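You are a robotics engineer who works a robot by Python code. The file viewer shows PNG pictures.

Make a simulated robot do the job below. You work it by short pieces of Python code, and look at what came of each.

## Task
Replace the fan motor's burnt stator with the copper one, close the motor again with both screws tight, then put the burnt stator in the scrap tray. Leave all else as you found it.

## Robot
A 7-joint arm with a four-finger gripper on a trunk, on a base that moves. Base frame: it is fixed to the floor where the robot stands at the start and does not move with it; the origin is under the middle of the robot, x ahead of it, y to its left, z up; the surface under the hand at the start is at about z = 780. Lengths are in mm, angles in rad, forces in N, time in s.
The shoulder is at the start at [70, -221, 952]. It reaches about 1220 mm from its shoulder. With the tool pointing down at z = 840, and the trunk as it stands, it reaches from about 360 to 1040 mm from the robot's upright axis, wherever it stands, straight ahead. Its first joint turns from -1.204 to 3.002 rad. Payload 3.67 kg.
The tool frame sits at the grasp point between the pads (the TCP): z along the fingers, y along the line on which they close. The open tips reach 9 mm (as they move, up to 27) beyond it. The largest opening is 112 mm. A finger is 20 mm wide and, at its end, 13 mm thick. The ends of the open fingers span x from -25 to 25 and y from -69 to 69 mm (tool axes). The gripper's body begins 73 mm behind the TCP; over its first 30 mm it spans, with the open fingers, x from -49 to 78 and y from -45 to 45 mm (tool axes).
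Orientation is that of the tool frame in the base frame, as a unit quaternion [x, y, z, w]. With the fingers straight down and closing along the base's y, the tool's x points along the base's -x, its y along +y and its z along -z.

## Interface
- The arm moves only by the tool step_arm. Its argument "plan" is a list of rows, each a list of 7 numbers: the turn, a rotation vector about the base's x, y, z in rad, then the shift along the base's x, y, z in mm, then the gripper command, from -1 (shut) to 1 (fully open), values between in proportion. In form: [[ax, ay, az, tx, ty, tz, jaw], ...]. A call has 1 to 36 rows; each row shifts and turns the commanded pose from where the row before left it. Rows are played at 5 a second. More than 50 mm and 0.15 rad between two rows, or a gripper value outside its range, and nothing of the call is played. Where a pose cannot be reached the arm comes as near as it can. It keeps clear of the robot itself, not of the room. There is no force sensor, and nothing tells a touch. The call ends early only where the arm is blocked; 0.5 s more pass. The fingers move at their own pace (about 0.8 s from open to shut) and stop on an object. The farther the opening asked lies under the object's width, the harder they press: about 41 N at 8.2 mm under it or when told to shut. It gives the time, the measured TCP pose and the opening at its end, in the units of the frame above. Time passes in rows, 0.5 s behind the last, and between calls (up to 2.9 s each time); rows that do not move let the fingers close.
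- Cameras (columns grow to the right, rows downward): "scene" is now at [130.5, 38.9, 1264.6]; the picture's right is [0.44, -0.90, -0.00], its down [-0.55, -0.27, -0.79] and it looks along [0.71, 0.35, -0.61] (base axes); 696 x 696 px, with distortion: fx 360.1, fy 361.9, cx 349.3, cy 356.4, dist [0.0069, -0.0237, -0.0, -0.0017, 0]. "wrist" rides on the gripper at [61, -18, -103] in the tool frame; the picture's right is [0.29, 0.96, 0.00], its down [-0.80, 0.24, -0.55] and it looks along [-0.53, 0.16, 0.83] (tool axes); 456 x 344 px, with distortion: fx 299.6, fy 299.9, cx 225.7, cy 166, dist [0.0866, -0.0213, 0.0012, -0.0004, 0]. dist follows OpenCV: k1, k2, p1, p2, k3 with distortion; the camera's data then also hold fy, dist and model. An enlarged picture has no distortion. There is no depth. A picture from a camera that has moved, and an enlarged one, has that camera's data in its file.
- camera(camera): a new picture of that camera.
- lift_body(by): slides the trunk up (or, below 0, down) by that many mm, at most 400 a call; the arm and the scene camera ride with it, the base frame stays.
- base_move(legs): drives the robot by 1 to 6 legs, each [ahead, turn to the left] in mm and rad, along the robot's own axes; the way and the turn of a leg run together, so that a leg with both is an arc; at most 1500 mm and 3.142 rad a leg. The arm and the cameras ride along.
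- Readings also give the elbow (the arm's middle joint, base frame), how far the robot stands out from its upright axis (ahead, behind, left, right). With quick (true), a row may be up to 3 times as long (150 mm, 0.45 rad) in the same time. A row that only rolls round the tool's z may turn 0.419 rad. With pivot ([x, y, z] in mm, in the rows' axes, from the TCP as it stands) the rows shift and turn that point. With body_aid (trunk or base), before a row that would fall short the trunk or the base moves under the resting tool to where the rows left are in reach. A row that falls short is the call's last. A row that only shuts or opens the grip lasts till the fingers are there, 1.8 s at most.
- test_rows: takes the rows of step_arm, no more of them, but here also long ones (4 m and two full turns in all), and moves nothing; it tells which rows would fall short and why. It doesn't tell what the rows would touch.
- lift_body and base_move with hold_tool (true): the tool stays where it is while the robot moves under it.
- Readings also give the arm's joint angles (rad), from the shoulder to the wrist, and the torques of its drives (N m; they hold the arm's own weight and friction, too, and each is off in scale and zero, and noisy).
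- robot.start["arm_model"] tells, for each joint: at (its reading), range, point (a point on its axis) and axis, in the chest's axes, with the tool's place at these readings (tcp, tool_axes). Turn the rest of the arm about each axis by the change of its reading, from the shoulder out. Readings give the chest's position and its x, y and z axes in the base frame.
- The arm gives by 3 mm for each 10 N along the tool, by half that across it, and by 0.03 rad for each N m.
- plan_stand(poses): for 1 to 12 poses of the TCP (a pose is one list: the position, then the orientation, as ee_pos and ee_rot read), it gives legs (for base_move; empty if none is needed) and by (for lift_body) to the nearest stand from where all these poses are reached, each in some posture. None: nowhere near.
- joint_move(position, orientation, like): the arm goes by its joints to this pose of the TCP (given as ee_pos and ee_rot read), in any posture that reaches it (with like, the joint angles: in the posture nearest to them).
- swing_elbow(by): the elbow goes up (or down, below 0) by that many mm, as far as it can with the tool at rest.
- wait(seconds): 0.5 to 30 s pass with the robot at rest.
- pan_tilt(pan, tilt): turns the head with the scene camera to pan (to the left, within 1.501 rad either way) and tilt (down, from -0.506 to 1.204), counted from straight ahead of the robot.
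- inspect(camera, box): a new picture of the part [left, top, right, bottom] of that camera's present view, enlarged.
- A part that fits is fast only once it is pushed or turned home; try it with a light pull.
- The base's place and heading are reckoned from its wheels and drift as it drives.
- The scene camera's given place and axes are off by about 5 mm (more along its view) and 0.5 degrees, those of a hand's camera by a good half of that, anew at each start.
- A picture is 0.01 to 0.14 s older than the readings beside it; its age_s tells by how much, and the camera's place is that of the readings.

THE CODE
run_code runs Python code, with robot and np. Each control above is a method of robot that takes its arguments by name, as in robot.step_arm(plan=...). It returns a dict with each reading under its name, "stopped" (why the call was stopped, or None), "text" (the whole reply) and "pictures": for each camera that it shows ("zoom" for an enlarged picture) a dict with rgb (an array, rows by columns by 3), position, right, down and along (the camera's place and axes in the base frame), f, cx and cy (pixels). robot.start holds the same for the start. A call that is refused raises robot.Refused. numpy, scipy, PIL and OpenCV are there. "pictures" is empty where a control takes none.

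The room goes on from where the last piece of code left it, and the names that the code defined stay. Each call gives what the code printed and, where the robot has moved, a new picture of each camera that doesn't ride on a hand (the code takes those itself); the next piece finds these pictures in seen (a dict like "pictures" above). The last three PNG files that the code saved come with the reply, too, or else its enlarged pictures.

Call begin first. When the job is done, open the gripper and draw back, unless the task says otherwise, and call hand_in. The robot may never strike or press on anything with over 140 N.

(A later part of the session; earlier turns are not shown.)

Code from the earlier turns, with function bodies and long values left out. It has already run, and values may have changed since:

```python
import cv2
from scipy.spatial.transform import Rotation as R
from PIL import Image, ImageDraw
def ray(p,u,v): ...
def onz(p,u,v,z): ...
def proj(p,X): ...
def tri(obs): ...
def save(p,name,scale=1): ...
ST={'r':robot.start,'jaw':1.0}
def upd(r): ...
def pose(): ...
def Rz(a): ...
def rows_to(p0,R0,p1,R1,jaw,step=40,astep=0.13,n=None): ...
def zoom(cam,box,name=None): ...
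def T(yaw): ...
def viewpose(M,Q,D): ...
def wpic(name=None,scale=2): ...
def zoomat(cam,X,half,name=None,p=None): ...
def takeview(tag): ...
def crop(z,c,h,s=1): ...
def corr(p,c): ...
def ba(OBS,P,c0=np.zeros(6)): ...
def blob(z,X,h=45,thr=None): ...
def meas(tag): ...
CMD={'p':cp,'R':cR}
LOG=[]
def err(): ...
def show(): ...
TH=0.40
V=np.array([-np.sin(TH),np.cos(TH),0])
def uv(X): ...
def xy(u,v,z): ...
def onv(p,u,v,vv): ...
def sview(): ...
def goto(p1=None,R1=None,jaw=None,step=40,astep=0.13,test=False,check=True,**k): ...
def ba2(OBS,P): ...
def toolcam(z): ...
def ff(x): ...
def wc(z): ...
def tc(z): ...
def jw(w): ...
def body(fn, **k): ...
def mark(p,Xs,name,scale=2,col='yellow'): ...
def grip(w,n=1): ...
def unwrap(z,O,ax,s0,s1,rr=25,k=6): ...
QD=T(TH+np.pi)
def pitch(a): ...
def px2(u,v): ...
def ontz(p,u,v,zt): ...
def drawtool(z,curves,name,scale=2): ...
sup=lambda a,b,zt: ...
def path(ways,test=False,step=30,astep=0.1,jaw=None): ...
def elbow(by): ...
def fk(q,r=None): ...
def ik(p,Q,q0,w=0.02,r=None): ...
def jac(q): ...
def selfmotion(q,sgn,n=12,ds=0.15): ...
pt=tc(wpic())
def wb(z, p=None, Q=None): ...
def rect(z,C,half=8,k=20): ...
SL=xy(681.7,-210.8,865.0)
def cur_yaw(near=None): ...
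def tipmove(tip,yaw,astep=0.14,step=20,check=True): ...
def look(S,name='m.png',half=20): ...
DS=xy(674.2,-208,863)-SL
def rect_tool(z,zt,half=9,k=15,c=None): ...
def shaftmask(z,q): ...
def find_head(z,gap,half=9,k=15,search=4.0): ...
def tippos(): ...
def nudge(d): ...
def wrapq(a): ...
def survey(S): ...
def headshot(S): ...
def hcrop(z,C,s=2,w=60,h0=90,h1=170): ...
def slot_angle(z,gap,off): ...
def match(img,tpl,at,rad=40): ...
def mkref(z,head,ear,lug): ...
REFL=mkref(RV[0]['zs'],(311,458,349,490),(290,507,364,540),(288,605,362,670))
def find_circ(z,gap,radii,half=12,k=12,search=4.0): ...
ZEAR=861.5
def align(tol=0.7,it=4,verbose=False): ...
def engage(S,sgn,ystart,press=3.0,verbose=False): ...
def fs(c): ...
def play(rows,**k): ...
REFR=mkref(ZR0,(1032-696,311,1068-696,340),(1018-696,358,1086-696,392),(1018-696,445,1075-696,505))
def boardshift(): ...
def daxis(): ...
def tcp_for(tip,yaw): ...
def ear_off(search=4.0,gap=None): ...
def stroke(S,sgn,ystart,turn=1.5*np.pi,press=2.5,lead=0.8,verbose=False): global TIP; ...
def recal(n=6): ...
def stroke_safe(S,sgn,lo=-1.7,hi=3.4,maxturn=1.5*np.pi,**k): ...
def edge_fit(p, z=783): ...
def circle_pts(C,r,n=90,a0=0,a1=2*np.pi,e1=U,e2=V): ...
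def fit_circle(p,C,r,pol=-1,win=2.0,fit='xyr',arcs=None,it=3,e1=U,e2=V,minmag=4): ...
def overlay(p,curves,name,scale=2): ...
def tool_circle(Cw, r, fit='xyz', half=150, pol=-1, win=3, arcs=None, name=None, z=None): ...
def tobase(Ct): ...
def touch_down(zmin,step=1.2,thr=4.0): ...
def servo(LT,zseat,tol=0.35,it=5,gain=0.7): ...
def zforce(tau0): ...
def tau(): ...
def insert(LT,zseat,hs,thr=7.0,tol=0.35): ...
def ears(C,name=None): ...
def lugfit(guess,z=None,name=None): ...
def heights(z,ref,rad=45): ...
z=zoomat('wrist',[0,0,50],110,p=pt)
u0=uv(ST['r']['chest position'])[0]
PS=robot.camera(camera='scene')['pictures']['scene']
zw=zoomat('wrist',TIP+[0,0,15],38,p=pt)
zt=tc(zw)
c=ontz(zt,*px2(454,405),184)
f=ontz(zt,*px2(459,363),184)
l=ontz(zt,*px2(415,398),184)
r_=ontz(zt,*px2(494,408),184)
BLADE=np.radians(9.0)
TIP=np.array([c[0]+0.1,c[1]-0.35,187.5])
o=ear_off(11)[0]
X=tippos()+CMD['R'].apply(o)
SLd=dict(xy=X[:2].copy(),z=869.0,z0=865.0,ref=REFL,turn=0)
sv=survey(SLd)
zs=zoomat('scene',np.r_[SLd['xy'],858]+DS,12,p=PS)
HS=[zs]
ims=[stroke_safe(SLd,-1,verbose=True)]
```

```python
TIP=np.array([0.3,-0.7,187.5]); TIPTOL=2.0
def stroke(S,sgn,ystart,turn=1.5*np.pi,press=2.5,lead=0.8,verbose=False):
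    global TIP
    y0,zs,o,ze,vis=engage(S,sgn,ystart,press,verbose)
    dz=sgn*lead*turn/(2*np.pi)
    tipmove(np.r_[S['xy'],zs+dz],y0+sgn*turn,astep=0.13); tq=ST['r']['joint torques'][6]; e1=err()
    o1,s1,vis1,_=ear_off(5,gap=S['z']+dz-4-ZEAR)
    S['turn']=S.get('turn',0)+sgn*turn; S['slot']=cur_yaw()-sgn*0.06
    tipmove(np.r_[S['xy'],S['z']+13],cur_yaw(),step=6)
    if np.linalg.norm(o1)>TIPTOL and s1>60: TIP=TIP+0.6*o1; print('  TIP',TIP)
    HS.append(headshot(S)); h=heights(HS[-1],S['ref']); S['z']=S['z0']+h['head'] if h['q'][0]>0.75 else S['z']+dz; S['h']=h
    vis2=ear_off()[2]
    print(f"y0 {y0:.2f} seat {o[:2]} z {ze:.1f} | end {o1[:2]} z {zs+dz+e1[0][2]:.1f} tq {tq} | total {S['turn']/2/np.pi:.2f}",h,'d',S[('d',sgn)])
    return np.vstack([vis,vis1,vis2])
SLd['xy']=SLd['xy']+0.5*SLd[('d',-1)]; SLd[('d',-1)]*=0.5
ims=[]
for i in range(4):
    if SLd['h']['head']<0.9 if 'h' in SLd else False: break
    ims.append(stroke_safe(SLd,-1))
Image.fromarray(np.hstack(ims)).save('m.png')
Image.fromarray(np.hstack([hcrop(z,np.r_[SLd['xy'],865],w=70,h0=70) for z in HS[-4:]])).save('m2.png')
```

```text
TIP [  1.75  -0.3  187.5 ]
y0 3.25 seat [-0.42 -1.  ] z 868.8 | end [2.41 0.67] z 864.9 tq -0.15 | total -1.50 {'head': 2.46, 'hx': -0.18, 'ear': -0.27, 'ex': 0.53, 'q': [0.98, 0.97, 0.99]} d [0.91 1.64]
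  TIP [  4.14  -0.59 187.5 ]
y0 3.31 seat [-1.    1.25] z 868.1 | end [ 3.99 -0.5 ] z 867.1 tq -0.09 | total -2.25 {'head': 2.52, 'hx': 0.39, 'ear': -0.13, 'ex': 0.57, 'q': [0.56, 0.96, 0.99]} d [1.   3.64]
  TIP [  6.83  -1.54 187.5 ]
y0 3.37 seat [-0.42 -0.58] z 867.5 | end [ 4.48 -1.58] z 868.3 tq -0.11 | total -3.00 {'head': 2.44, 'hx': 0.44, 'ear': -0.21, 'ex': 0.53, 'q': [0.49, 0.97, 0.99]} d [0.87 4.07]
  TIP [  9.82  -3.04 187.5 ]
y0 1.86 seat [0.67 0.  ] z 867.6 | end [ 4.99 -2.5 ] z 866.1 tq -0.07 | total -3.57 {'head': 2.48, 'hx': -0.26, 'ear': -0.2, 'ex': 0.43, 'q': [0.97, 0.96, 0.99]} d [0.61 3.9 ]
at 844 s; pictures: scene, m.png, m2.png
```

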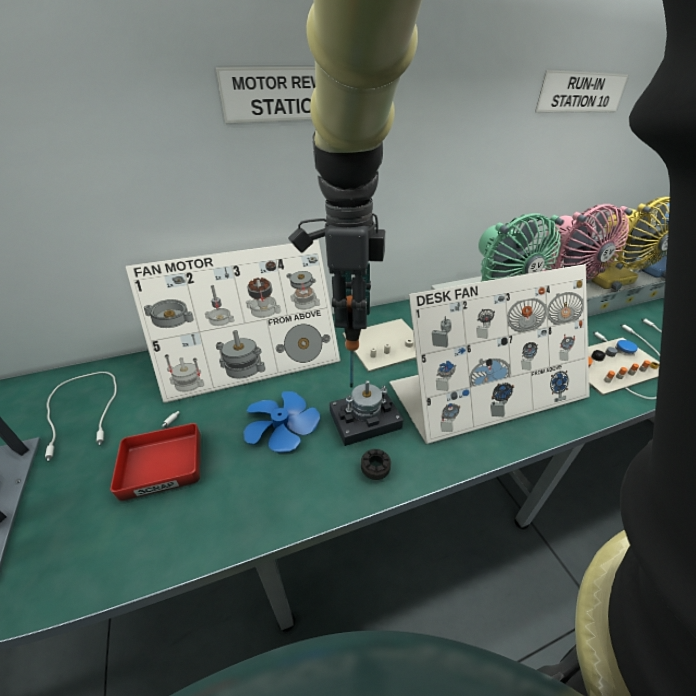

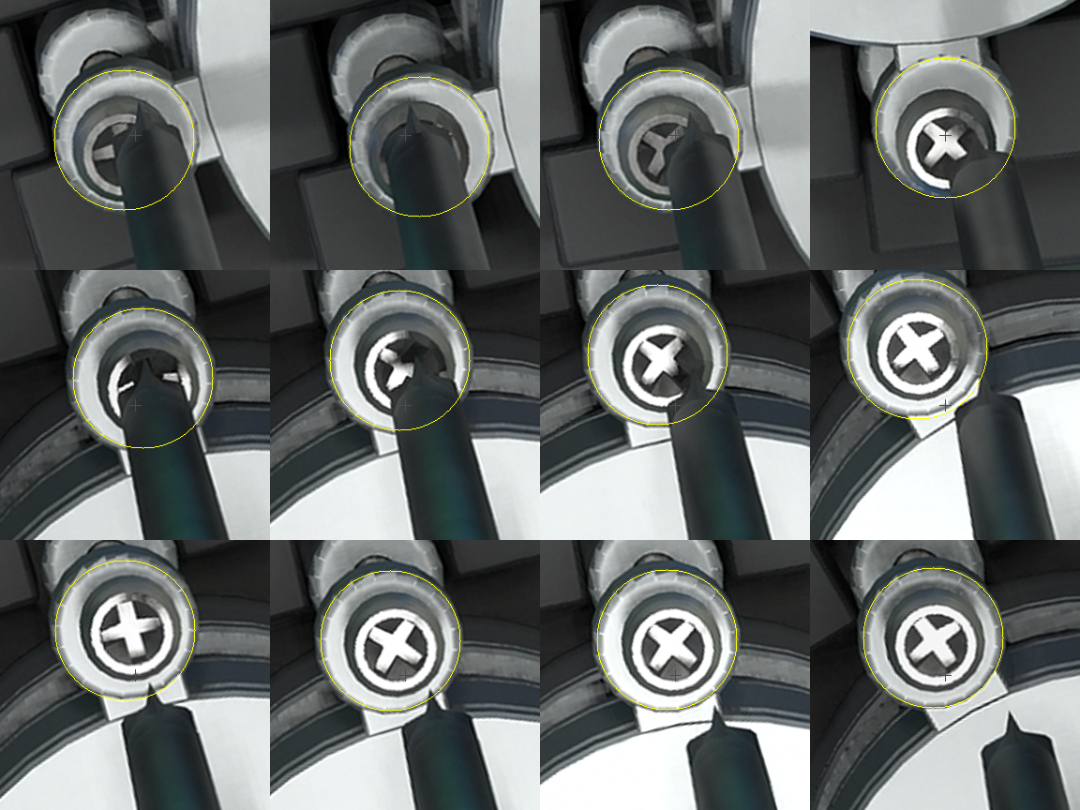

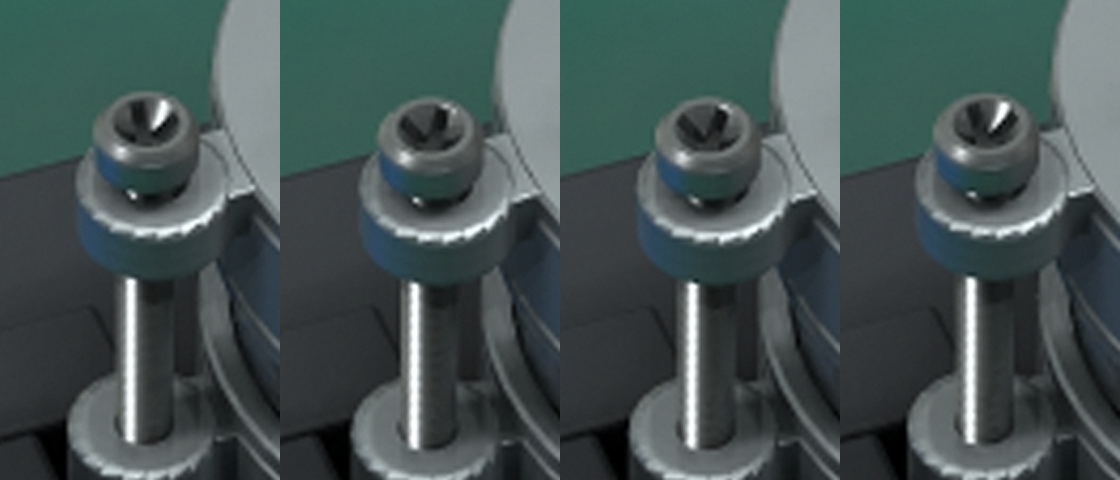

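```python
def measure_tip(name=None):
    z=zoomat('wrist',TIP+[0,0,-6],38,p=pt); k=15; half=12
    im,q=rect_tool(z,183.5,half,k); g=im.astype(np.float32).mean(2)
    bg=np.percentile(g,80); m=(g<0.5*bg).astype(np.uint8)
    n,lab,st,ce=cv2.connectedComponentsWithStats(m); row=lab[int((half+9)*k)]
    ids=[i for i in set(row) if i>0]; i=min(ids,key=lambda i:abs(np.mean(np.where(row==i)[0])-(half+2.5)*k)); m=lab==i
    w=m.sum(1)/k; top=np.argmax(w>0.15); sh=np.argmax(w>5.2)     # peak of the front blade, shoulders of the side blades
    rr=sh+int(0.8*k); cols=np.where(m[rr])[0]; cx=(cols[0]+cols[-1])/2-0.3*0.8*k; pkx=np.mean(np.where(m[top+2])[0])
    ok=5.3<w[rr]<6.8 and 2.0<(sh-top)/k<4.2
    cy=top+2.75*k
    c=np.array([TIP[0]-(cy-half*k)/k,TIP[1]+(cx-half*k)/k]); ang=np.arctan2(-(pkx-cx),cy-top-2)
    vis=im.copy(); cv2.circle(vis,(int(cx),int(cy)),int(2.8*k),(255,255,0),1); cv2.drawMarker(vis,(int(cx),int(cy)),(255,0,0),cv2.MARKER_CROSS,10)
    if name: Image.fromarray(vis).save(name)
    return c,ang,ok,vis,(w[rr],(sh-top)/k)
TIP=np.array([2.5,-0.5,187.5])
CAPXY=SLd['xy']+(-V[:2]*37.85)
def over_cap(S,yaw):
    d=(S['xy']-CAPXY); d/=np.linalg.norm(d); back=-T(yaw).apply([1,0,0])[:2]
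    return np.r_[CAPXY+d*19.5-back*3.5,877]
tipmove(tippos()*[1,1,0]+[0,0,882],cur_yaw()); tipmove(over_cap(SLd,-1.2),-1.2); show()
c,ang,ok,vis,dbg=measure_tip(); print(c,np.degrees(ang),ok,dbg); v1=vis
TIP=np.r_[c,187.5]
tipmove(over_cap(SLd,3.0),3.0); show()
c,ang,ok,vis,dbg=measure_tip(); print(c,np.degrees(ang),ok,dbg)
Image.fromarray(np.hstack([v1,vis])).resize((1440,720),Image.BICUBIC).save('m.png')
```

```text
t 845.8 cmd [ 718.82   54.4  1064.52] err [ 0.68 -4.1   5.08] mrad [ 2.  0. -1.] w 31.4 
  q [2.929, -0.063, -0.037, 2.068, 0.073, -0.859, 1.511] tau [26.89, -0.29, -2.3, -14.58, 0.06, 0.06, -0.08] elbow [346.0, -66.5, 1577.8] chest z 1077.1
[7.48 1.86] 9.260994336398214 True (np.float64(6.066666666666666), np.float64(2.533333333333333))
t 852.5 cmd [ 724.29   50.2  1064.66] err [ 1.01 -4.    7.84] mrad [ 2. -5. -3.] w 31.4 
  q [2.595, 0.805, 0.75, 2.044, -0.932, -1.326, -1.745] tau [30.99, -17.24, 16.09, -9.87, 0.18, 0.14, -0.03] elbow [562.0, -398.5, 1386.4] chest z 1077.0
[7.4  1.85] 7.833553582276005 True (np.float64(6.0), np.float64(2.533333333333333))
at 853 s; pictures: scene, m.png
```

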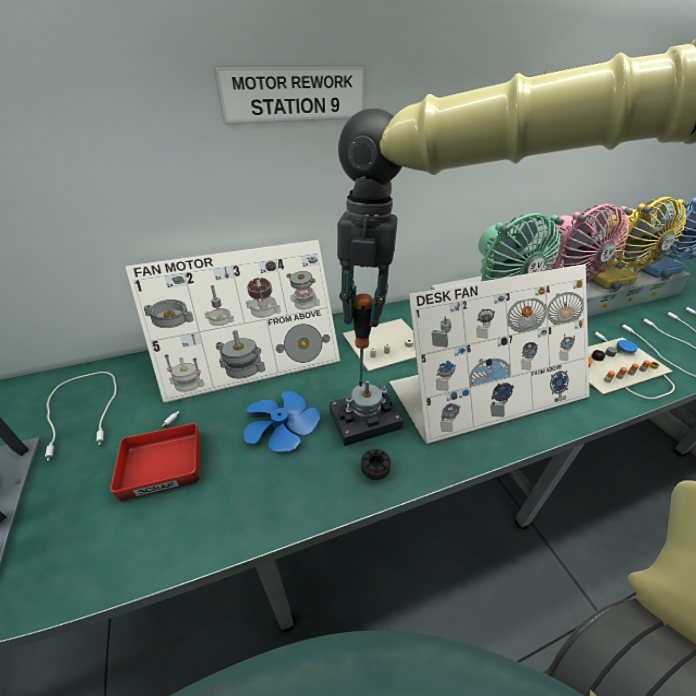

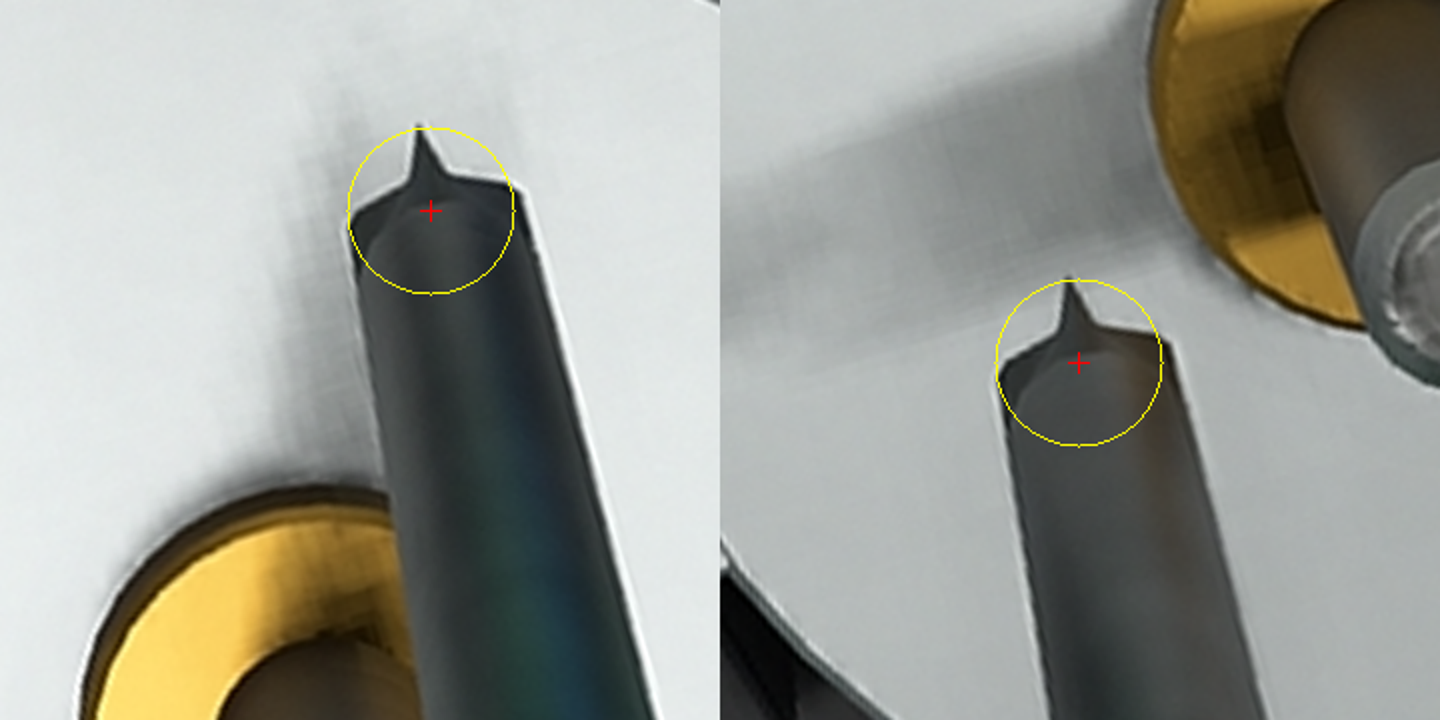

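```python
for i,l in enumerate(LOG):
    x=l[1].as_matrix()[:,0]; print(i,'yaw %.2f'%((np.arctan2(x[1],x[0])+np.pi+2)%(2*np.pi)-2),'z %.1f'%l[0][2],np.array(l[2])-l[0],((R.from_quat(l[3])*l[1].inv()).as_rotvec()*1000).round(0))
```

```text
0 yaw 0.40 z 1087.5 [ 0.21 -0.08  0.4 ] [-0. -2.  3.]
1 yaw 0.40 z 1071.5 [ 0.56 -0.18 -0.4 ] [ 2. -3.  3.]
2 yaw 3.19 z 1065.5 [ 0.5  -1.52 -0.4 ] [-1.  4. -1.]
3 yaw 3.19 z 1060.5 [ 0.5  -0.02  1.  ] [-1.  4. -1.]
4 yaw 3.19 z 1060.5 [ 0.39 -0.07  1.3 ] [-1.  4. -1.]
5 yaw 3.19 z 1060.5 [ 0.08 -0.92  1.8 ] [-1.  4. -1.]
6 yaw 3.19 z 1060.5 [-0.72 -1.24  1.9 ] [-1.  4. -1.]
7 yaw 3.19 z 1050.0 [-1.02 -0.64  4.  ] [-1.  2. -3.]
8 yaw -1.40 z 1049.4 [-1.48 -1.79  2.98] [ 4. -5. -5.]
9 yaw -1.52 z 1049.4 [-1.23 -1.44  3.  ] [ 1. -2. -2.]
10 yaw -1.52 z 1069.5 [-1.63 -2.64  1.3 ] [-2. -2. -2.]
11 yaw 3.25 z 1064.6 [-1.94 -4.82  2.49] [ 0. -2. -3.]
12 yaw 3.25 z 1059.6 [-1.54 -3.92  2.89] [ 2. -1. -3.]
13 yaw 3.25 z 1059.6 [-1.24 -3.29  2.69] [ 0. -2. -3.]
14 yaw 3.25 z 1049.1 [-0.04 -2.19  7.19] [-2. -6. -3.]
15 yaw -1.34 z 1048.5 [-0.33 -2.13  4.07] [ 1.  4. -4.]
16 yaw -1.46 z 1048.5 [-1.6  -1.37  3.89] [-2.  4. -3.]
17 yaw -1.46 z 1068.6 [-0.2  -5.67  2.99] [ 0. -3.  0.]
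18 yaw 3.31 z 1064.0 [-1.51 -4.14  3.83] [ 1. -4.  1.]
19 yaw 3.31 z 1059.0 [-0.81 -6.54  4.03] [ 1.  0. -3.]
20 yaw 3.31 z 1059.0 [ 0.42 -4.73  4.93] [ 1. -2. -3.]
21 yaw 3.31 z 1059.0 [-0.39 -4.03  4.73] [ 1. -2. -3.]
22 yaw 3.31 z 1048.5 [-0.69 -3.73  7.13] [ 1. -8. -3.]
23 yaw -1.28 z 1047.9 [ 0.58 -4.24  6.72] [1. 1. 2.]
24 yaw -1.40 z 1047.9 [ 0.79 -4.09  6.73] [-0.  1.  1.]
25 yaw -1.40 z 1068.0 [-0.31 -5.59  5.73] [ 3. -4.  1.]
26 yaw 3.37 z 1063.4 [ 1.6  -4.42  6.79] [ 0.  1. -1.]
27 yaw 3.37 z 1058.4 [-0.3  -4.22  7.49] [ 0.  1. -1.]
28 yaw 3.37 z 1058.4 [ 1.55 -4.19  6.59] [ 0.  1. -1.]
29 yaw 3.37 z 1047.9 [ 1.35 -4.49  7.09] [ 0.  1. -1.]
30 yaw -1.22 z 1047.3 [ 0.39 -3.89  8.48] [-1.  0. -2.]
31 yaw -1.34 z 1047.3 [ 0.77 -3.69  8.49] [-3. -4. -2.]
32 yaw -1.34 z 1067.4 [ 2.57 -2.59  5.59] [-4.  4. -2.]
33 yaw 1.86 z 1062.9 [ 1.07 -4.69  7.01] [-1. -1.  1.]
34 yaw 1.86 z 1057.9 [ 0.57 -5.29  7.11] [-1. -1. -1.]
35 yaw 1.86 z 1057.9 [ 1.59 -4.84  7.11] [-1. -1. -1.]
36 yaw 1.86 z 1047.4 [ 1.39 -4.64  7.81] [-1.  2. -1.]
37 yaw -1.70 z 1046.9 [ 1.   -4.55  6.76] [ 2. -1.  0.]
38 yaw -1.70 z 1066.9 [ 1.5  -6.05  6.21] [ 0. -2.  3.]
39 yaw -1.70 z 1069.5 [-0.72 -4.25  7.28] [4. 5. 1.]
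40 yaw -1.20 z 1064.5 [ 0.68 -4.1   5.08] [ 2.  0. -1.]
41 yaw 3.00 z 1064.7 [ 1.01 -4.    7.84] [ 2. -5. -3.]
at 853 s; pictures: none, as the robot has not moved
```

```python
recal(4)
tipmove(np.r_[SLd['xy'],905],2.0); show()
hL=heights(headshot(SLd),REFL); SRd=dict(xy=SLd['xy']-V[:2]*75.7,z=869.0,z0=865.0,turn=0); hR=heights(headshot(SRd),REFR); print(hL,hR)
zL0=headshot(SLd); zR0=headshot(SRd)
body(robot.lift_body,by=100,hold_tool=True); LOG.clear()
upd(robot.pan_tilt(pan=-0.35,tilt=0.78))
for y in (2.6,3.3,3.0): tipmove(np.r_[SLd['xy'],890],y); show()
recal(3)
for y in (3.3,-1.3,3.3,-1.3,1.0): tipmove(np.r_[SLd['xy'],880],y,astep=0.13); show()
```

```text
recal [ 0.62 -4.6   6.6 ] [ 1.2   2.56 -0.16] sd [2.77 1.34 2.18] 4
t 854.6 cmd [ 713.18   67.19 1092.66] err [ 0.42 -0.09 -0.16] mrad [4. 6. 3.] w 31.4 
  q [2.74, 0.661, 0.592, 2.047, -0.787, -1.182, -0.834] tau [29.42, -14.34, 13.4, -11.76, 0.03, 0.06, -0.1] elbow [515.1, -361.2, 1452.4] chest z 1077.1
{'head': 2.54, 'hx': -0.23, 'ear': -0.14, 'ex': 0.47, 'q': [0.96, 0.97, 0.98]} {'head': 3.71, 'hx': 0.09, 'ear': -0.21, 'ex': 0.26, 'q': [0.92, 0.97, 0.98]}
[76.6, 32.0, 0.381] [76.3, 29.9, 1174.4]
t 859.3 cmd [ 713.53   67.38 1077.66] err [0.87 1.02 2.04] mrad [ 1. -5.  1.] w 31.4 
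  q [2.545, 0.712, 0.63, 2.121, -0.993, -1.087, -1.299] tau [33.15, -13.54, 14.24, -7.74, 0.13, 0.18, 0.0] elbow [579.8, -354.2, 1495.5] chest z 1176.1
t 860.6 cmd [ 713.73   67.79 1077.66] err [0.67 0.91 2.54] mrad [ 5. -6.  6.] w 31.4 
  q [2.463, 0.766, 0.742, 2.11, -1.047, -1.19, -1.951] tau [33.52, -14.34, 15.34, -7.52, 0.21, 0.07, -0.03] elbow [600.9, -365.9, 1463.8] chest z 1176.4
t 862.3 cmd [ 713.68   67.6  1077.66] err [-0.38 -0.4   2.34] mrad [ 2. -5.  7.] w 31.4 
  q [2.494, 0.754, 0.698, 2.115, -1.026, -1.154, -1.674] tau [33.86, -14.12, 15.43, -7.88, 0.2, 0.01, -0.03] elbow [594.4, -367.2, 1476.5] chest z 1176.3
recal [0.39 0.51 2.31] [ 3.21  4.93 -4.96] sd [0.71 1.01 2.68] 3
t 863.4 cmd [ 713.73   67.79 1067.66] err [0.17 0.41 1.84] mrad [  2.   4. -10.] w 31.4 
  q [2.449, 0.766, 0.731, 2.112, -1.052, -1.176, -1.941] tau [33.82, -13.4, 15.56, -7.98, 0.07, 0.03, -0.07] elbow [601.9, -368.0, 1461.6] chest z 1176.3
t 871.5 cmd [ 713.04   68.51 1067.66] err [-1.04 -1.21 -1.56] mrad [-1.  3. -3.] w 31.4 
  q [2.779, -0.103, -0.002, 2.128, 0.089, -0.67, 1.649] tau [30.79, 2.72, -2.87, -11.37, -0.04, 0.08, -0.08] elbow [406.0, -15.5, 1646.1] chest z 1176.4
t 879.9 cmd [ 713.73   67.79 1067.66] err [ 0.67  0.21 -0.06] mrad [-1. -0. -4.] w 31.4 
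  q [2.438, 0.771, 0.745, 2.115, -1.066, -1.185, -1.932] tau [34.67, -13.2, 15.51, -7.55, 0.2, -0.02, -0.08] elbow [606.2, -367.1, 1455.6] chest z 1176.4
t 887.6 cmd [ 713.04   68.51 1067.66] err [ 0.66 -0.61  0.34] mrad [ 2.  1. -3.] w 31.4 
  q [2.779, -0.093, 0.002, 2.126, 0.075, -0.668, 1.66] tau [30.74, 1.96, -2.17, -11.55, -0.07, 0.07, -0.12] elbow [411.1, -22.3, 1647.6] chest z 1176.3
t 891.6 cmd [ 712.58   67.39 1067.66] err [-1.38  1.31  0.04] mrad [ 2. -2. -3.] w 31.4 
  q [2.709, 0.45, 0.344, 2.161, -0.785, -0.791, 0.127] tau [31.22, -10.3, 8.61, -9.62, 0.07, 0.21, -0.02] elbow [520.1, -263.0, 1595.1] chest z 1176.4
at 892 s; pictures: scene, 1425_zoom.png, 1426_zoom.png, 1427_zoom.png
```

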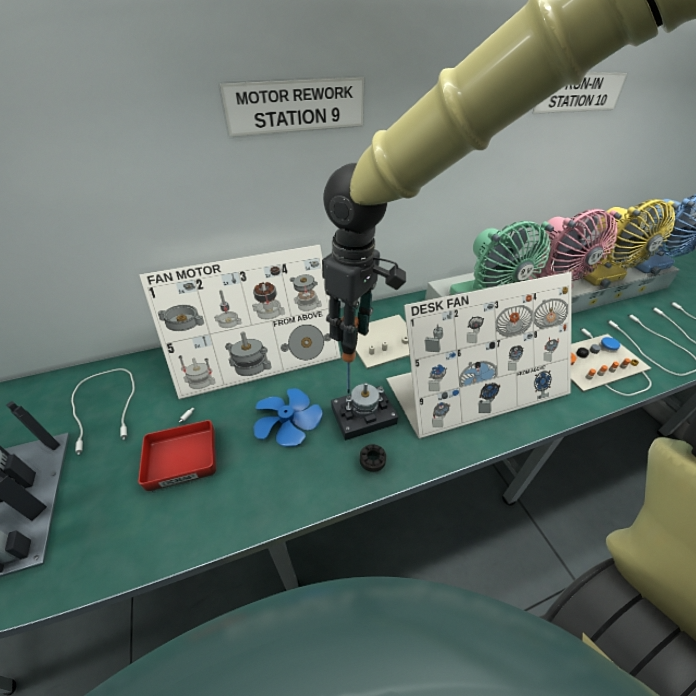

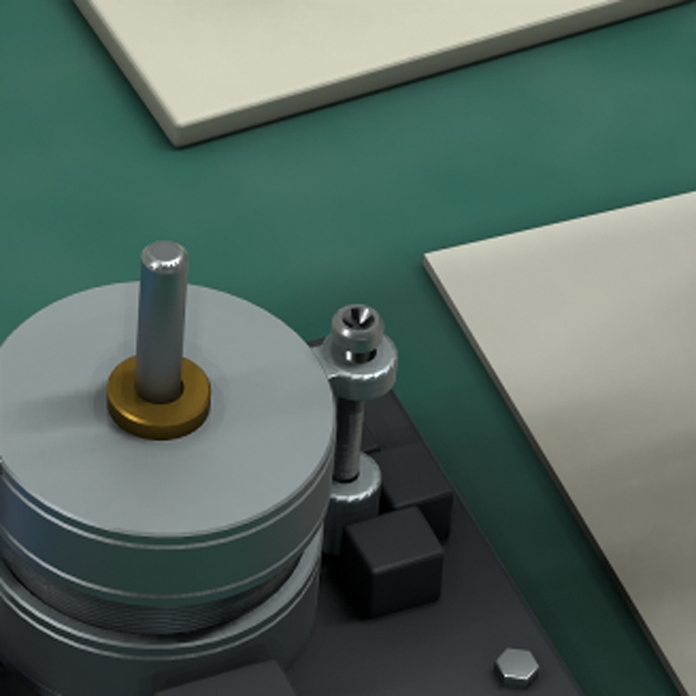

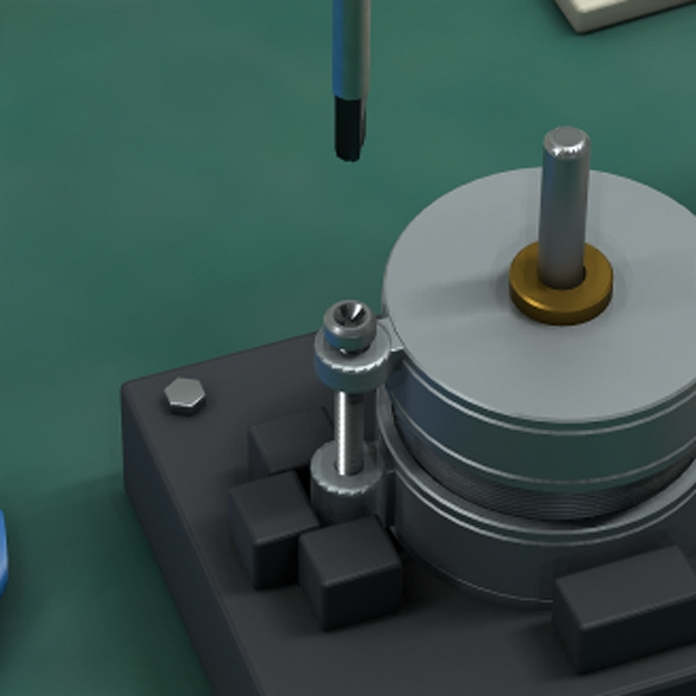

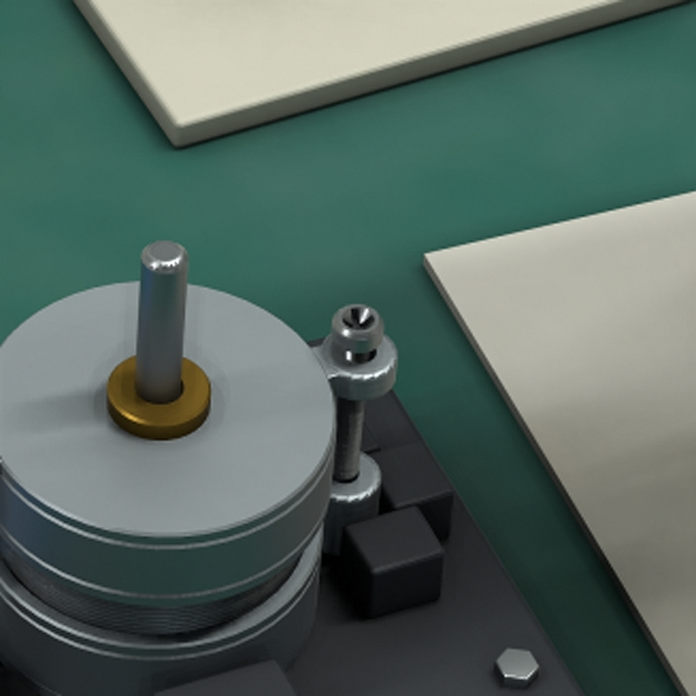

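```python
PS=robot.camera(camera='scene')['pictures']['scene']
def survey(S):
    gap=tippos()[2]-S['z']; z=zoomat('wrist',TIP+[0,0,gap],38,p=pt); off,s,vis=find_head(z,gap,search=5)
    a,amp=slot_angle(z,gap,off)
    return dict(off=off-gap*daxis()*[1,1,0],score=s,yaw=cur_yaw()-wrapq(a+BLADE),amp=amp,vis=vis)
SLd['z']=865+2.5; SRd['z']=865+3.8
vis=[]
for S in (SLd,SRd):
    tipmove(tippos()*[1,1,0]+[0,0,915],cur_yaw()); tipmove(np.r_[S['xy'],915],cur_yaw()); Xs=[];Ys=[]
    for y in (2.9,1.7,0.4,-1.1):
        tipmove(np.r_[S['xy'],S['z']+14],y); sv=survey(S); X=tippos()+CMD['R'].apply(sv['off']); eo=ear_off()[0]
        print(y,uv(X),round(sv['score']),'slot',round(wrapq(sv['yaw']),2),round(sv['amp'],2),'ring-ear',uv(CMD['R'].apply(sv['off']-eo))[:2],sv['off'][:2]-eo[:2]); Xs.append(X); Ys.append(sv['yaw']); vis.append(sv['vis'])
    S['xy']=np.mean(Xs,0)[:2]; S['slot']=np.angle(np.mean(np.exp(4j*np.array(Ys))))/4; print('->',uv(np.r_[S['xy'],0]),S['slot'])
Image.fromarray(np.vstack([np.hstack(vis[:4]),np.hstack(vis[4:])])).save('m.png')
tipmove(np.r_[SRd['xy'],915],-1.1)
zL0=headshot(SLd); zR0=headshot(SRd); Image.fromarray(np.hstack([zL0['rgb'],zR0['rgb']])).save('m2.png')
```

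```text
2.9 [ 683.48 -214.46  881.52] 211 slot 0.34 0.27 ring-ear [-0.03  0.38] [-0.26 -0.29]
1.7 [ 684.55 -215.83  881.5 ] 252 slot 0.36 0.73 ring-ear [0.26 0.57] [-0.62 -0.1 ]
0.4 [ 682.8  -214.27  881.47] 240 slot 0.36 0.5 ring-ear [0.57 0.3 ] [-0.57  0.3 ]
-1.1 [ 682.73 -215.43  881.51] 234 slot 0.33 0.63 ring-ear [0.14 0.17] [0.16 0.15]
-> [ 683.39 -215.      0.  ] 0.348146192439683
2.9 [ 681.6  -290.34  882.86] 75 slot -0.1 0.44 ring-ear [0.2 1. ] [-0.43 -0.92]
1.7 [ 683.16 -291.84  882.76] 254 slot 0.06 0.73 ring-ear [-0.01  0.94] [-0.9   0.26]
0.4 [ 682.27 -292.44  882.78] 268 slot 0.05 0.52 ring-ear [0.4  0.93] [-0.4   0.93]
-1.1 [ 681.94 -291.38  882.83] 235 slot -0.01 0.59 ring-ear [0.22 0.78] [0.77 0.28]
-> [ 682.24 -291.5     0.  ] 0.0006795010543003518
at 920 s; pictures: scene, m.png, m2.png
```

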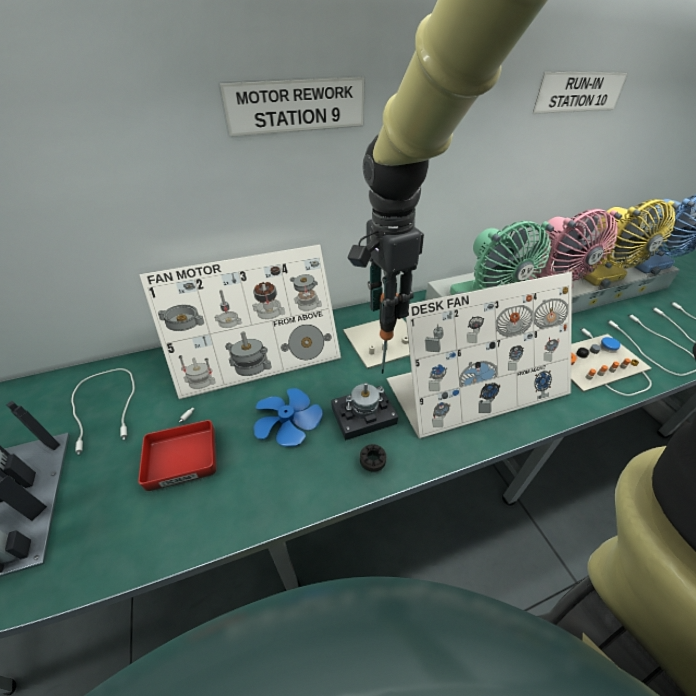

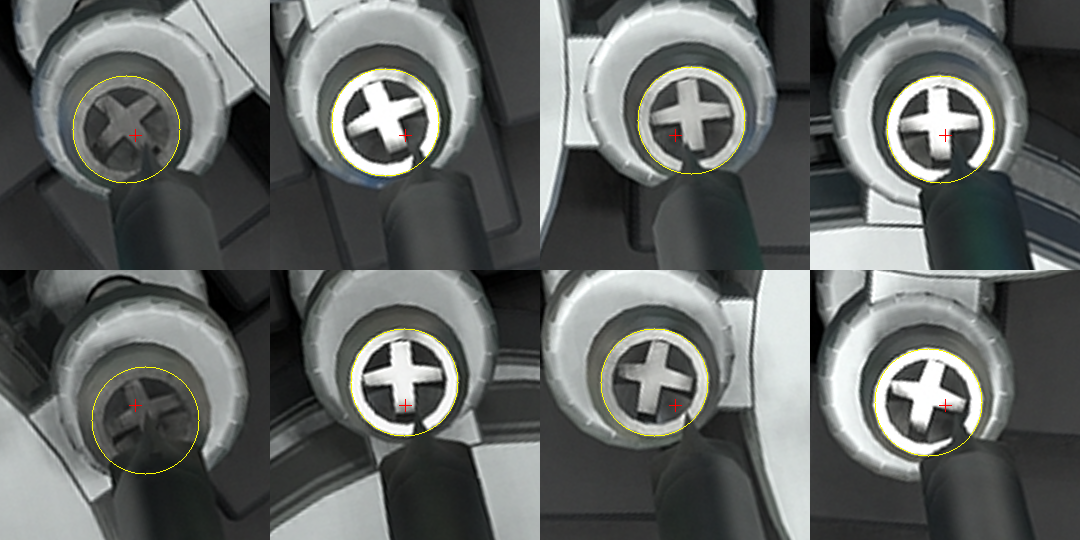

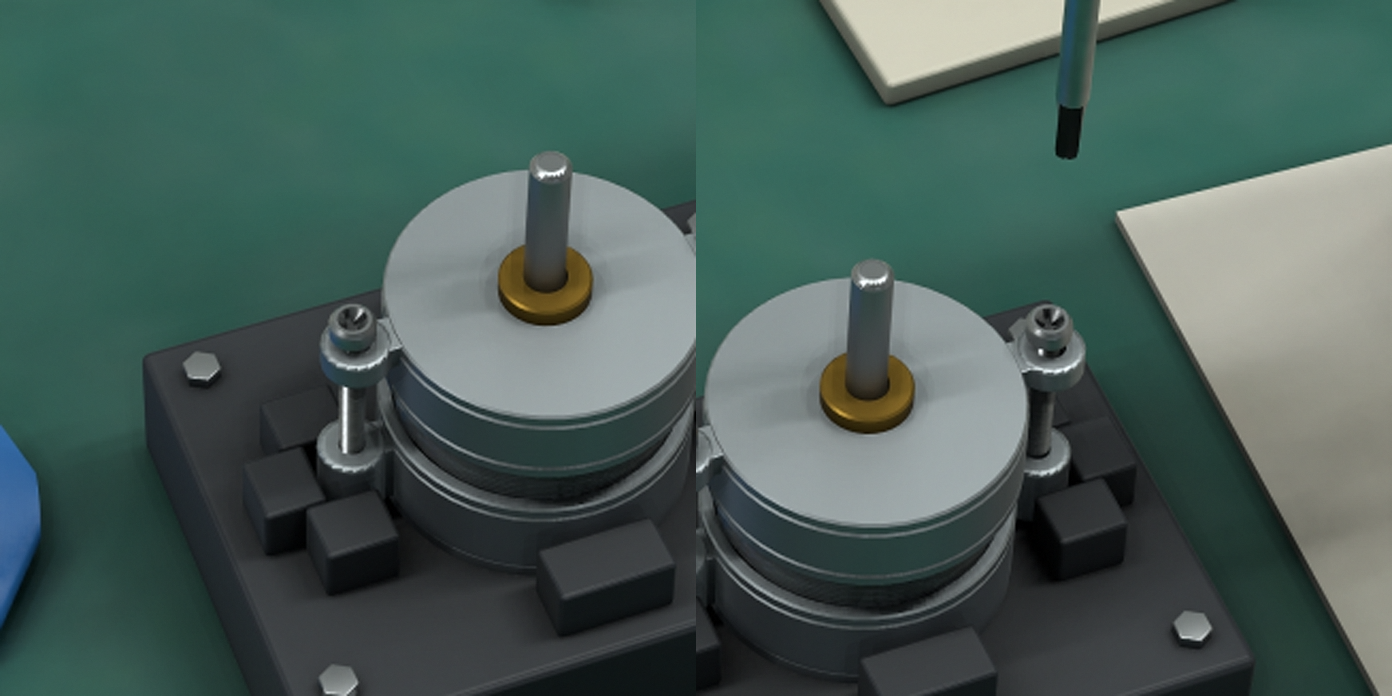

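```python
def mkref2(z,hc,ear,lug,h0):
    im=z['rgb']; T_={}; x,y=hc; box=(x-22,y-15,x+22,y+28); m=np.zeros((43,44),np.uint8)
    cv2.ellipse(m,(22,19),(21,21),0,0,360,1,-1); cv2.ellipse(m,(22,15),(15,13),0,0,360,0,-1)
    for k,(x0,y0,x1,y1) in dict(head=box,ear=ear,lug=lug).items(): T_[k]=(im[y0:y1,x0:x1].copy(),np.array([x0-z['cx'],y0-z['cy']]),m if k=='head' else None)
    return dict(T=T_,h0=h0)
def match(img,tpl,at,rad=40,mask=None):
    h,w=tpl.shape[:2]; x0=max(0,int(at[0])-rad); y0=max(0,int(at[1])-rad)
    r=cv2.matchTemplate(img[y0:y0+h+2*rad,x0:x0+w+2*rad].astype(np.float32),tpl.astype(np.float32),cv2.TM_CCOEFF_NORMED,mask=None if mask is None else np.repeat(mask[...,None],3,2).astype(np.float32))
    r=np.nan_to_num(r,posinf=0,neginf=0); iy,ix=np.unravel_index(r.argmax(),r.shape)
    def sub(a,b,c): 
        d=a-2*b+c; return 0 if d==0 else 0.5*(a-c)/d
    dx=sub(*r[iy,ix-1:ix+2]) if 0<ix<r.shape[1]-1 else 0; dy=sub(*r[iy-1:iy+2,ix]) if 0<iy<r.shape[0]-1 else 0
    return np.array([x0+ix+dx,y0+iy+dy]),r.max()
def heights2(z,ref):
    d={};sc={}
    for k in ('lug','ear','head'):
        tpl,o,m=ref['T'][k]; at=o+[z['cx'],z['cy']]
        mm,s=match(z['rgb'],tpl,at+(d['lug'] if k!='lug' else 0),rad=dict(lug=40,ear=10,head=18)[k],mask=m); d[k]=mm-at; sc[k]=s
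    ppm=abs((proj(z,SL+DS+[0,0,1])-proj(z,SL+DS))[1])
    return dict(head=round(float(ref['h0']-(d['head']-d['lug'])[1]/ppm),2),ear=round(float(-(d['ear']-d['lug'])[1]/ppm),2),ex=round(float((d['ear']-d['lug'])[0]/5.2),2),q=[round(float(sc[k]),2) for k in ('head','ear','lug')])
SLd['ref']=mkref2(zL0,(353,318),(320,358,386,390),(316,445,388,500),2.5); SRd['ref']=mkref2(zR0,(1049-696,319),(1020-696,362,1088-696,394),(1022-696,450,1074-696,500),3.8)
SLd['re']=xy(0.25,0.35,0); SRd['re']=xy(0.2,0.85,0); SRd['slot']=0.03
CAPXY=(SLd['xy']+SRd['xy'])/2
def retip(S):
    global TIP,BLADE
    y=cur_yaw(); tipmove(np.r_[over_cap(S,y)[:2],max(tippos()[2],878)],y,step=12); tipmove(over_cap(S,y),y)
    c,ang,ok,vis,dbg=measure_tip()
    if not ok: Image.fromarray(vis).save('bad.png'); raise RuntimeError(f'tip unclear {dbg}')
    TIP=np.r_[c+[0.25,0.1],187.5]; BLADE=0.7*BLADE+0.3*(ang+0.015)
def align2(S,tol=0.7,it=5):
    for i in range(it):
        off,s,vis,z=ear_off(5); d=CMD['R'].apply(off)*[1,1,0]+S['re']
        if s<55: Image.fromarray(vis).save('bad.png'); raise RuntimeError(f'ear not found {s}')
        if np.linalg.norm(d)<tol: break
        nudge(d*0.7)
    return d
def engage2(S,y0,force=7.0):
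    for attempt in range(3):
        tipmove(np.r_[S['xy'],S['z']+10],y0,astep=0.145); tipmove(np.r_[S['xy'],S['z']+3.5],y0,step=4)
        d=align2(S); base=tau(); e0=np.mean([l[2][2]-l[0][2] for l in LOG[-2:]]); xy1=tippos()[:2]
        tipmove(np.r_[xy1,S['z']-4.0],y0,step=2.5); f=zforce(base)
        while f<force and tippos()[2]>S['z']-11: nudge([0,0,-1.1]); f=zforce(base)
        depth=S['z']-(tippos()[2]+err()[0][2]-e0)
        o,s,vis,_=ear_off(4,gap=S['z']-4-ZEAR); dd=CMD['R'].apply(o)*[1,1,0]+S['re']
        if f>=force and np.linalg.norm(dd)<1.3 and depth>1.5: return dict(f=f,depth=depth,off=dd,vis=vis,base=base)
        print('  retry',f,depth,dd); Image.fromarray(vis).save('bad.png')
        tipmove(np.r_[xy1,S['z']+10],y0,step=5); retip(S)
    raise RuntimeError('not seated')
def finish(S):
    tipmove(np.r_[tippos()[:2],S['z']+13],cur_yaw(),step=5)
    sv=survey(S); lag=sv['yaw']-cur_yaw()
    HS.append(headshot(S)); h=heights2(HS[-1],S['ref']); S['h']=h; S['z']=S['z0']+h['head']
    good=sv['score']>150 and sv['amp']>0.25
    S['slot']=sv['yaw'] if good else cur_yaw()+0.06
    if good: S['re']=0.5*S['re']+0.5*CMD['R'].apply(sv['off']-ear_off()[0])*[1,1,0]
    retip(S)
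    return h,lag,sv
def down_stroke(S,maxturn=1.5*np.pi,hi=3.45,lo=-1.45,force=7.0):
    y0=hi-(hi-S['slot'])%(np.pi/2); turn=min(maxturn,y0-lo)
    e=engage2(S,y0,force); tp=tippos(); dz=-0.8*turn/(2*np.pi)
    tipmove(np.r_[0.5*(tp[:2]+S['xy']),tp[2]+dz/2],y0-turn/2,astep=0.13)
    tipmove(np.r_[S['xy'],tp[2]+dz],y0-turn,astep=0.13); tq=tau()[6]; vis1=ear_off(5,gap=S['z']+dz-4-ZEAR)[2]
    S['turn']-=turn; S['z']+=dz
    h,lag,sv=finish(S)
    print(f"y0 {y0:.2f} turn {turn/2/np.pi:.2f} f {e['f']:.0f} depth {e['depth']:.1f} off {e['off'][:2]} tq {tq} lag {np.degrees(lag):.0f}",h,'TIP',TIP[:2],'err',err()[0])
    return np.vstack([e['vis'],vis1,sv['vis']])
tipmove(np.r_[SRd['xy'],885],-1.1,step=10); retip(SRd); print(TIP,np.degrees(BLADE))
HS=[zR0]; ims=[down_stroke(SRd) for i in range(2)]
Image.fromarray(np.hstack(ims)).save('m.png')
Image.fromarray(np.hstack([hcrop(z,np.r_[SRd['xy'],865],w=70,h0=70) for z in HS[-4:]])).save('m2.png')
```

```text
[  7.45   2.12 187.5 ] 9.122414102185537
y0 3.17 turn 0.74 f 8 depth 2.9 off [0.56 0.17] tq -0.08 lag 1 {'head': 3.24, 'ear': -0.01, 'ex': -0.22, 'q': [0.98, 0.99, 0.99]} TIP [6.95 1.95] err [ 0.76 -0.01  2.44]
y0 3.27 turn 0.75 f 8 depth 4.6 off [-0.11  0.23] tq -0.13 lag 1 {'head': 2.62, 'ear': -0.06, 'ex': -0.25, 'q': [0.97, 0.99, 0.98]} TIP [6.32 1.67] err [0.12 0.74 3.66]
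at 965 s; pictures: scene, m.png, m2.png
```

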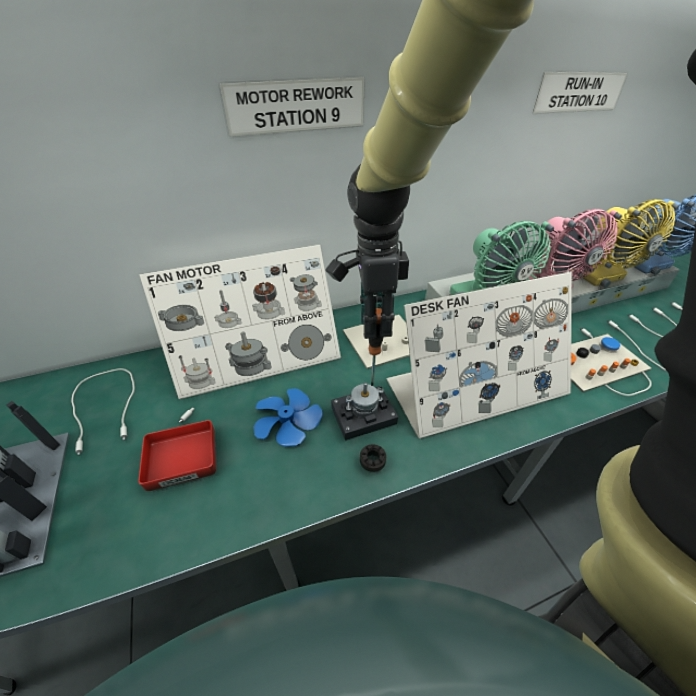

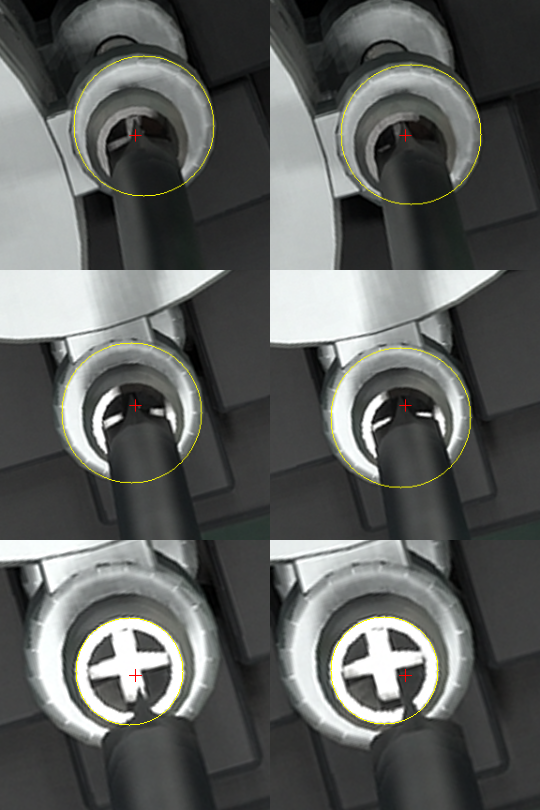

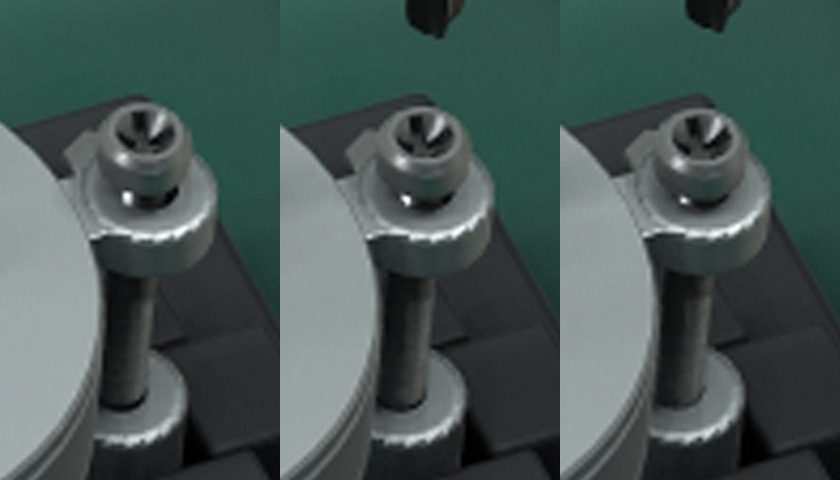

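```python
def recal_pos(n=3):
    L=LOG[-n:]; dp=np.mean([np.array(l[2])-l[0] for l in L],0)
    if np.linalg.norm(dp)>1.6: CMD['p']=CMD['p']+dp; LOG.clear(); print('  re-registered',dp)
ims=[]
for i in range(3):
    recal_pos(); ims.append(down_stroke(SRd))
recal_pos()
def switch(S):
    y=cur_yaw(); tipmove(np.r_[tippos()[:2],915],y,step=15); tipmove(np.r_[S['xy'],915],y); tipmove(np.r_[S['xy'],885],y,step=12)
switch(SLd); HS.append(zL0)
for i in range(3):
    recal_pos(); ims.append(down_stroke(SLd))
Image.fromarray(np.hstack(ims)).save('m.png')
Image.fromarray(np.hstack([hcrop(z,np.r_[SRd['xy'],865],w=50,h0=60) for z in HS[-7:-4]]+[hcrop(z,np.r_[SLd['xy'],865],w=50,h0=60) for z in HS[-4:]])).save('m2.png')
```

```text
re-registered [0.22 1.29 2.77]
y0 3.29 turn 0.75 f 10 depth 1.7 off [-0.02  0.12] tq -0.06 lag 2 {'head': 2.02, 'ear': -0.04, 'ex': -0.42, 'q': [0.98, 0.99, 0.98]} TIP [5.42 1.4 ] err [ 0.51 -0.99 -1.41]
  re-registered [-0.48 -1.68 -1.46]
  retry 7.567413415690354 1.1499999999999773 [0.61 0.14 0.  ]
  retry 8.860109651533275 0.6999999999999318 [0.33 0.25 0.  ]
y0 3.34 turn 0.75 f 9 depth 3.4 off [0.27 0.16] tq -0.16 lag -0 {'head': 1.4, 'ear': -0.19, 'ex': -0.38, 'q': [0.98, 0.98, 0.98]} TIP [5.05 1.18] err [-0.02  1.07 -0.5 ]
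y0 3.33 turn 0.75 f 7 depth 2.6 off [0.36 0.01] tq -0.13 lag 4 {'head': 0.78, 'ear': -0.19, 'ex': -0.51, 'q': [0.97, 0.98, 0.98]} TIP [4.55 1.01] err [0.7  0.95 0.33]
  re-registered [ 1.61 -0.4  -0.66]
y0 1.92 turn 0.54 f 8 depth 2.8 off [-0.06 -0.11] tq -0.12 lag 2 {'head': 2.02, 'ear': -0.25, 'ex': -0.33, 'q': [0.97, 0.97, 0.98]} TIP [3.45 0.63] err [-1.53 -0.29  2.44]
  re-registered [-0.19  0.57  1.83]
y0 3.29 turn 0.75 f 8 depth 3.0 off [0.27 0.22] tq -0.12 lag -1 {'head': 1.5, 'ear': -0.21, 'ex': -0.35, 'q': [0.97, 0.97, 0.98]} TIP [2.62 0.39] err [-0.29  0.22 -1.53]
y0 3.27 turn 0.75 f 10 depth 3.4 off [0.2  0.01] tq -0.05 lag 2 {'head': 0.83, 'ear': -0.24, 'ex': -0.34, 'q': [0.98, 0.96, 0.98]} TIP [1.98 0.15] err [ 0.75 -0.41  0.48]
at 1110 s; pictures: scene, bad.png, m.png, m2.png
```

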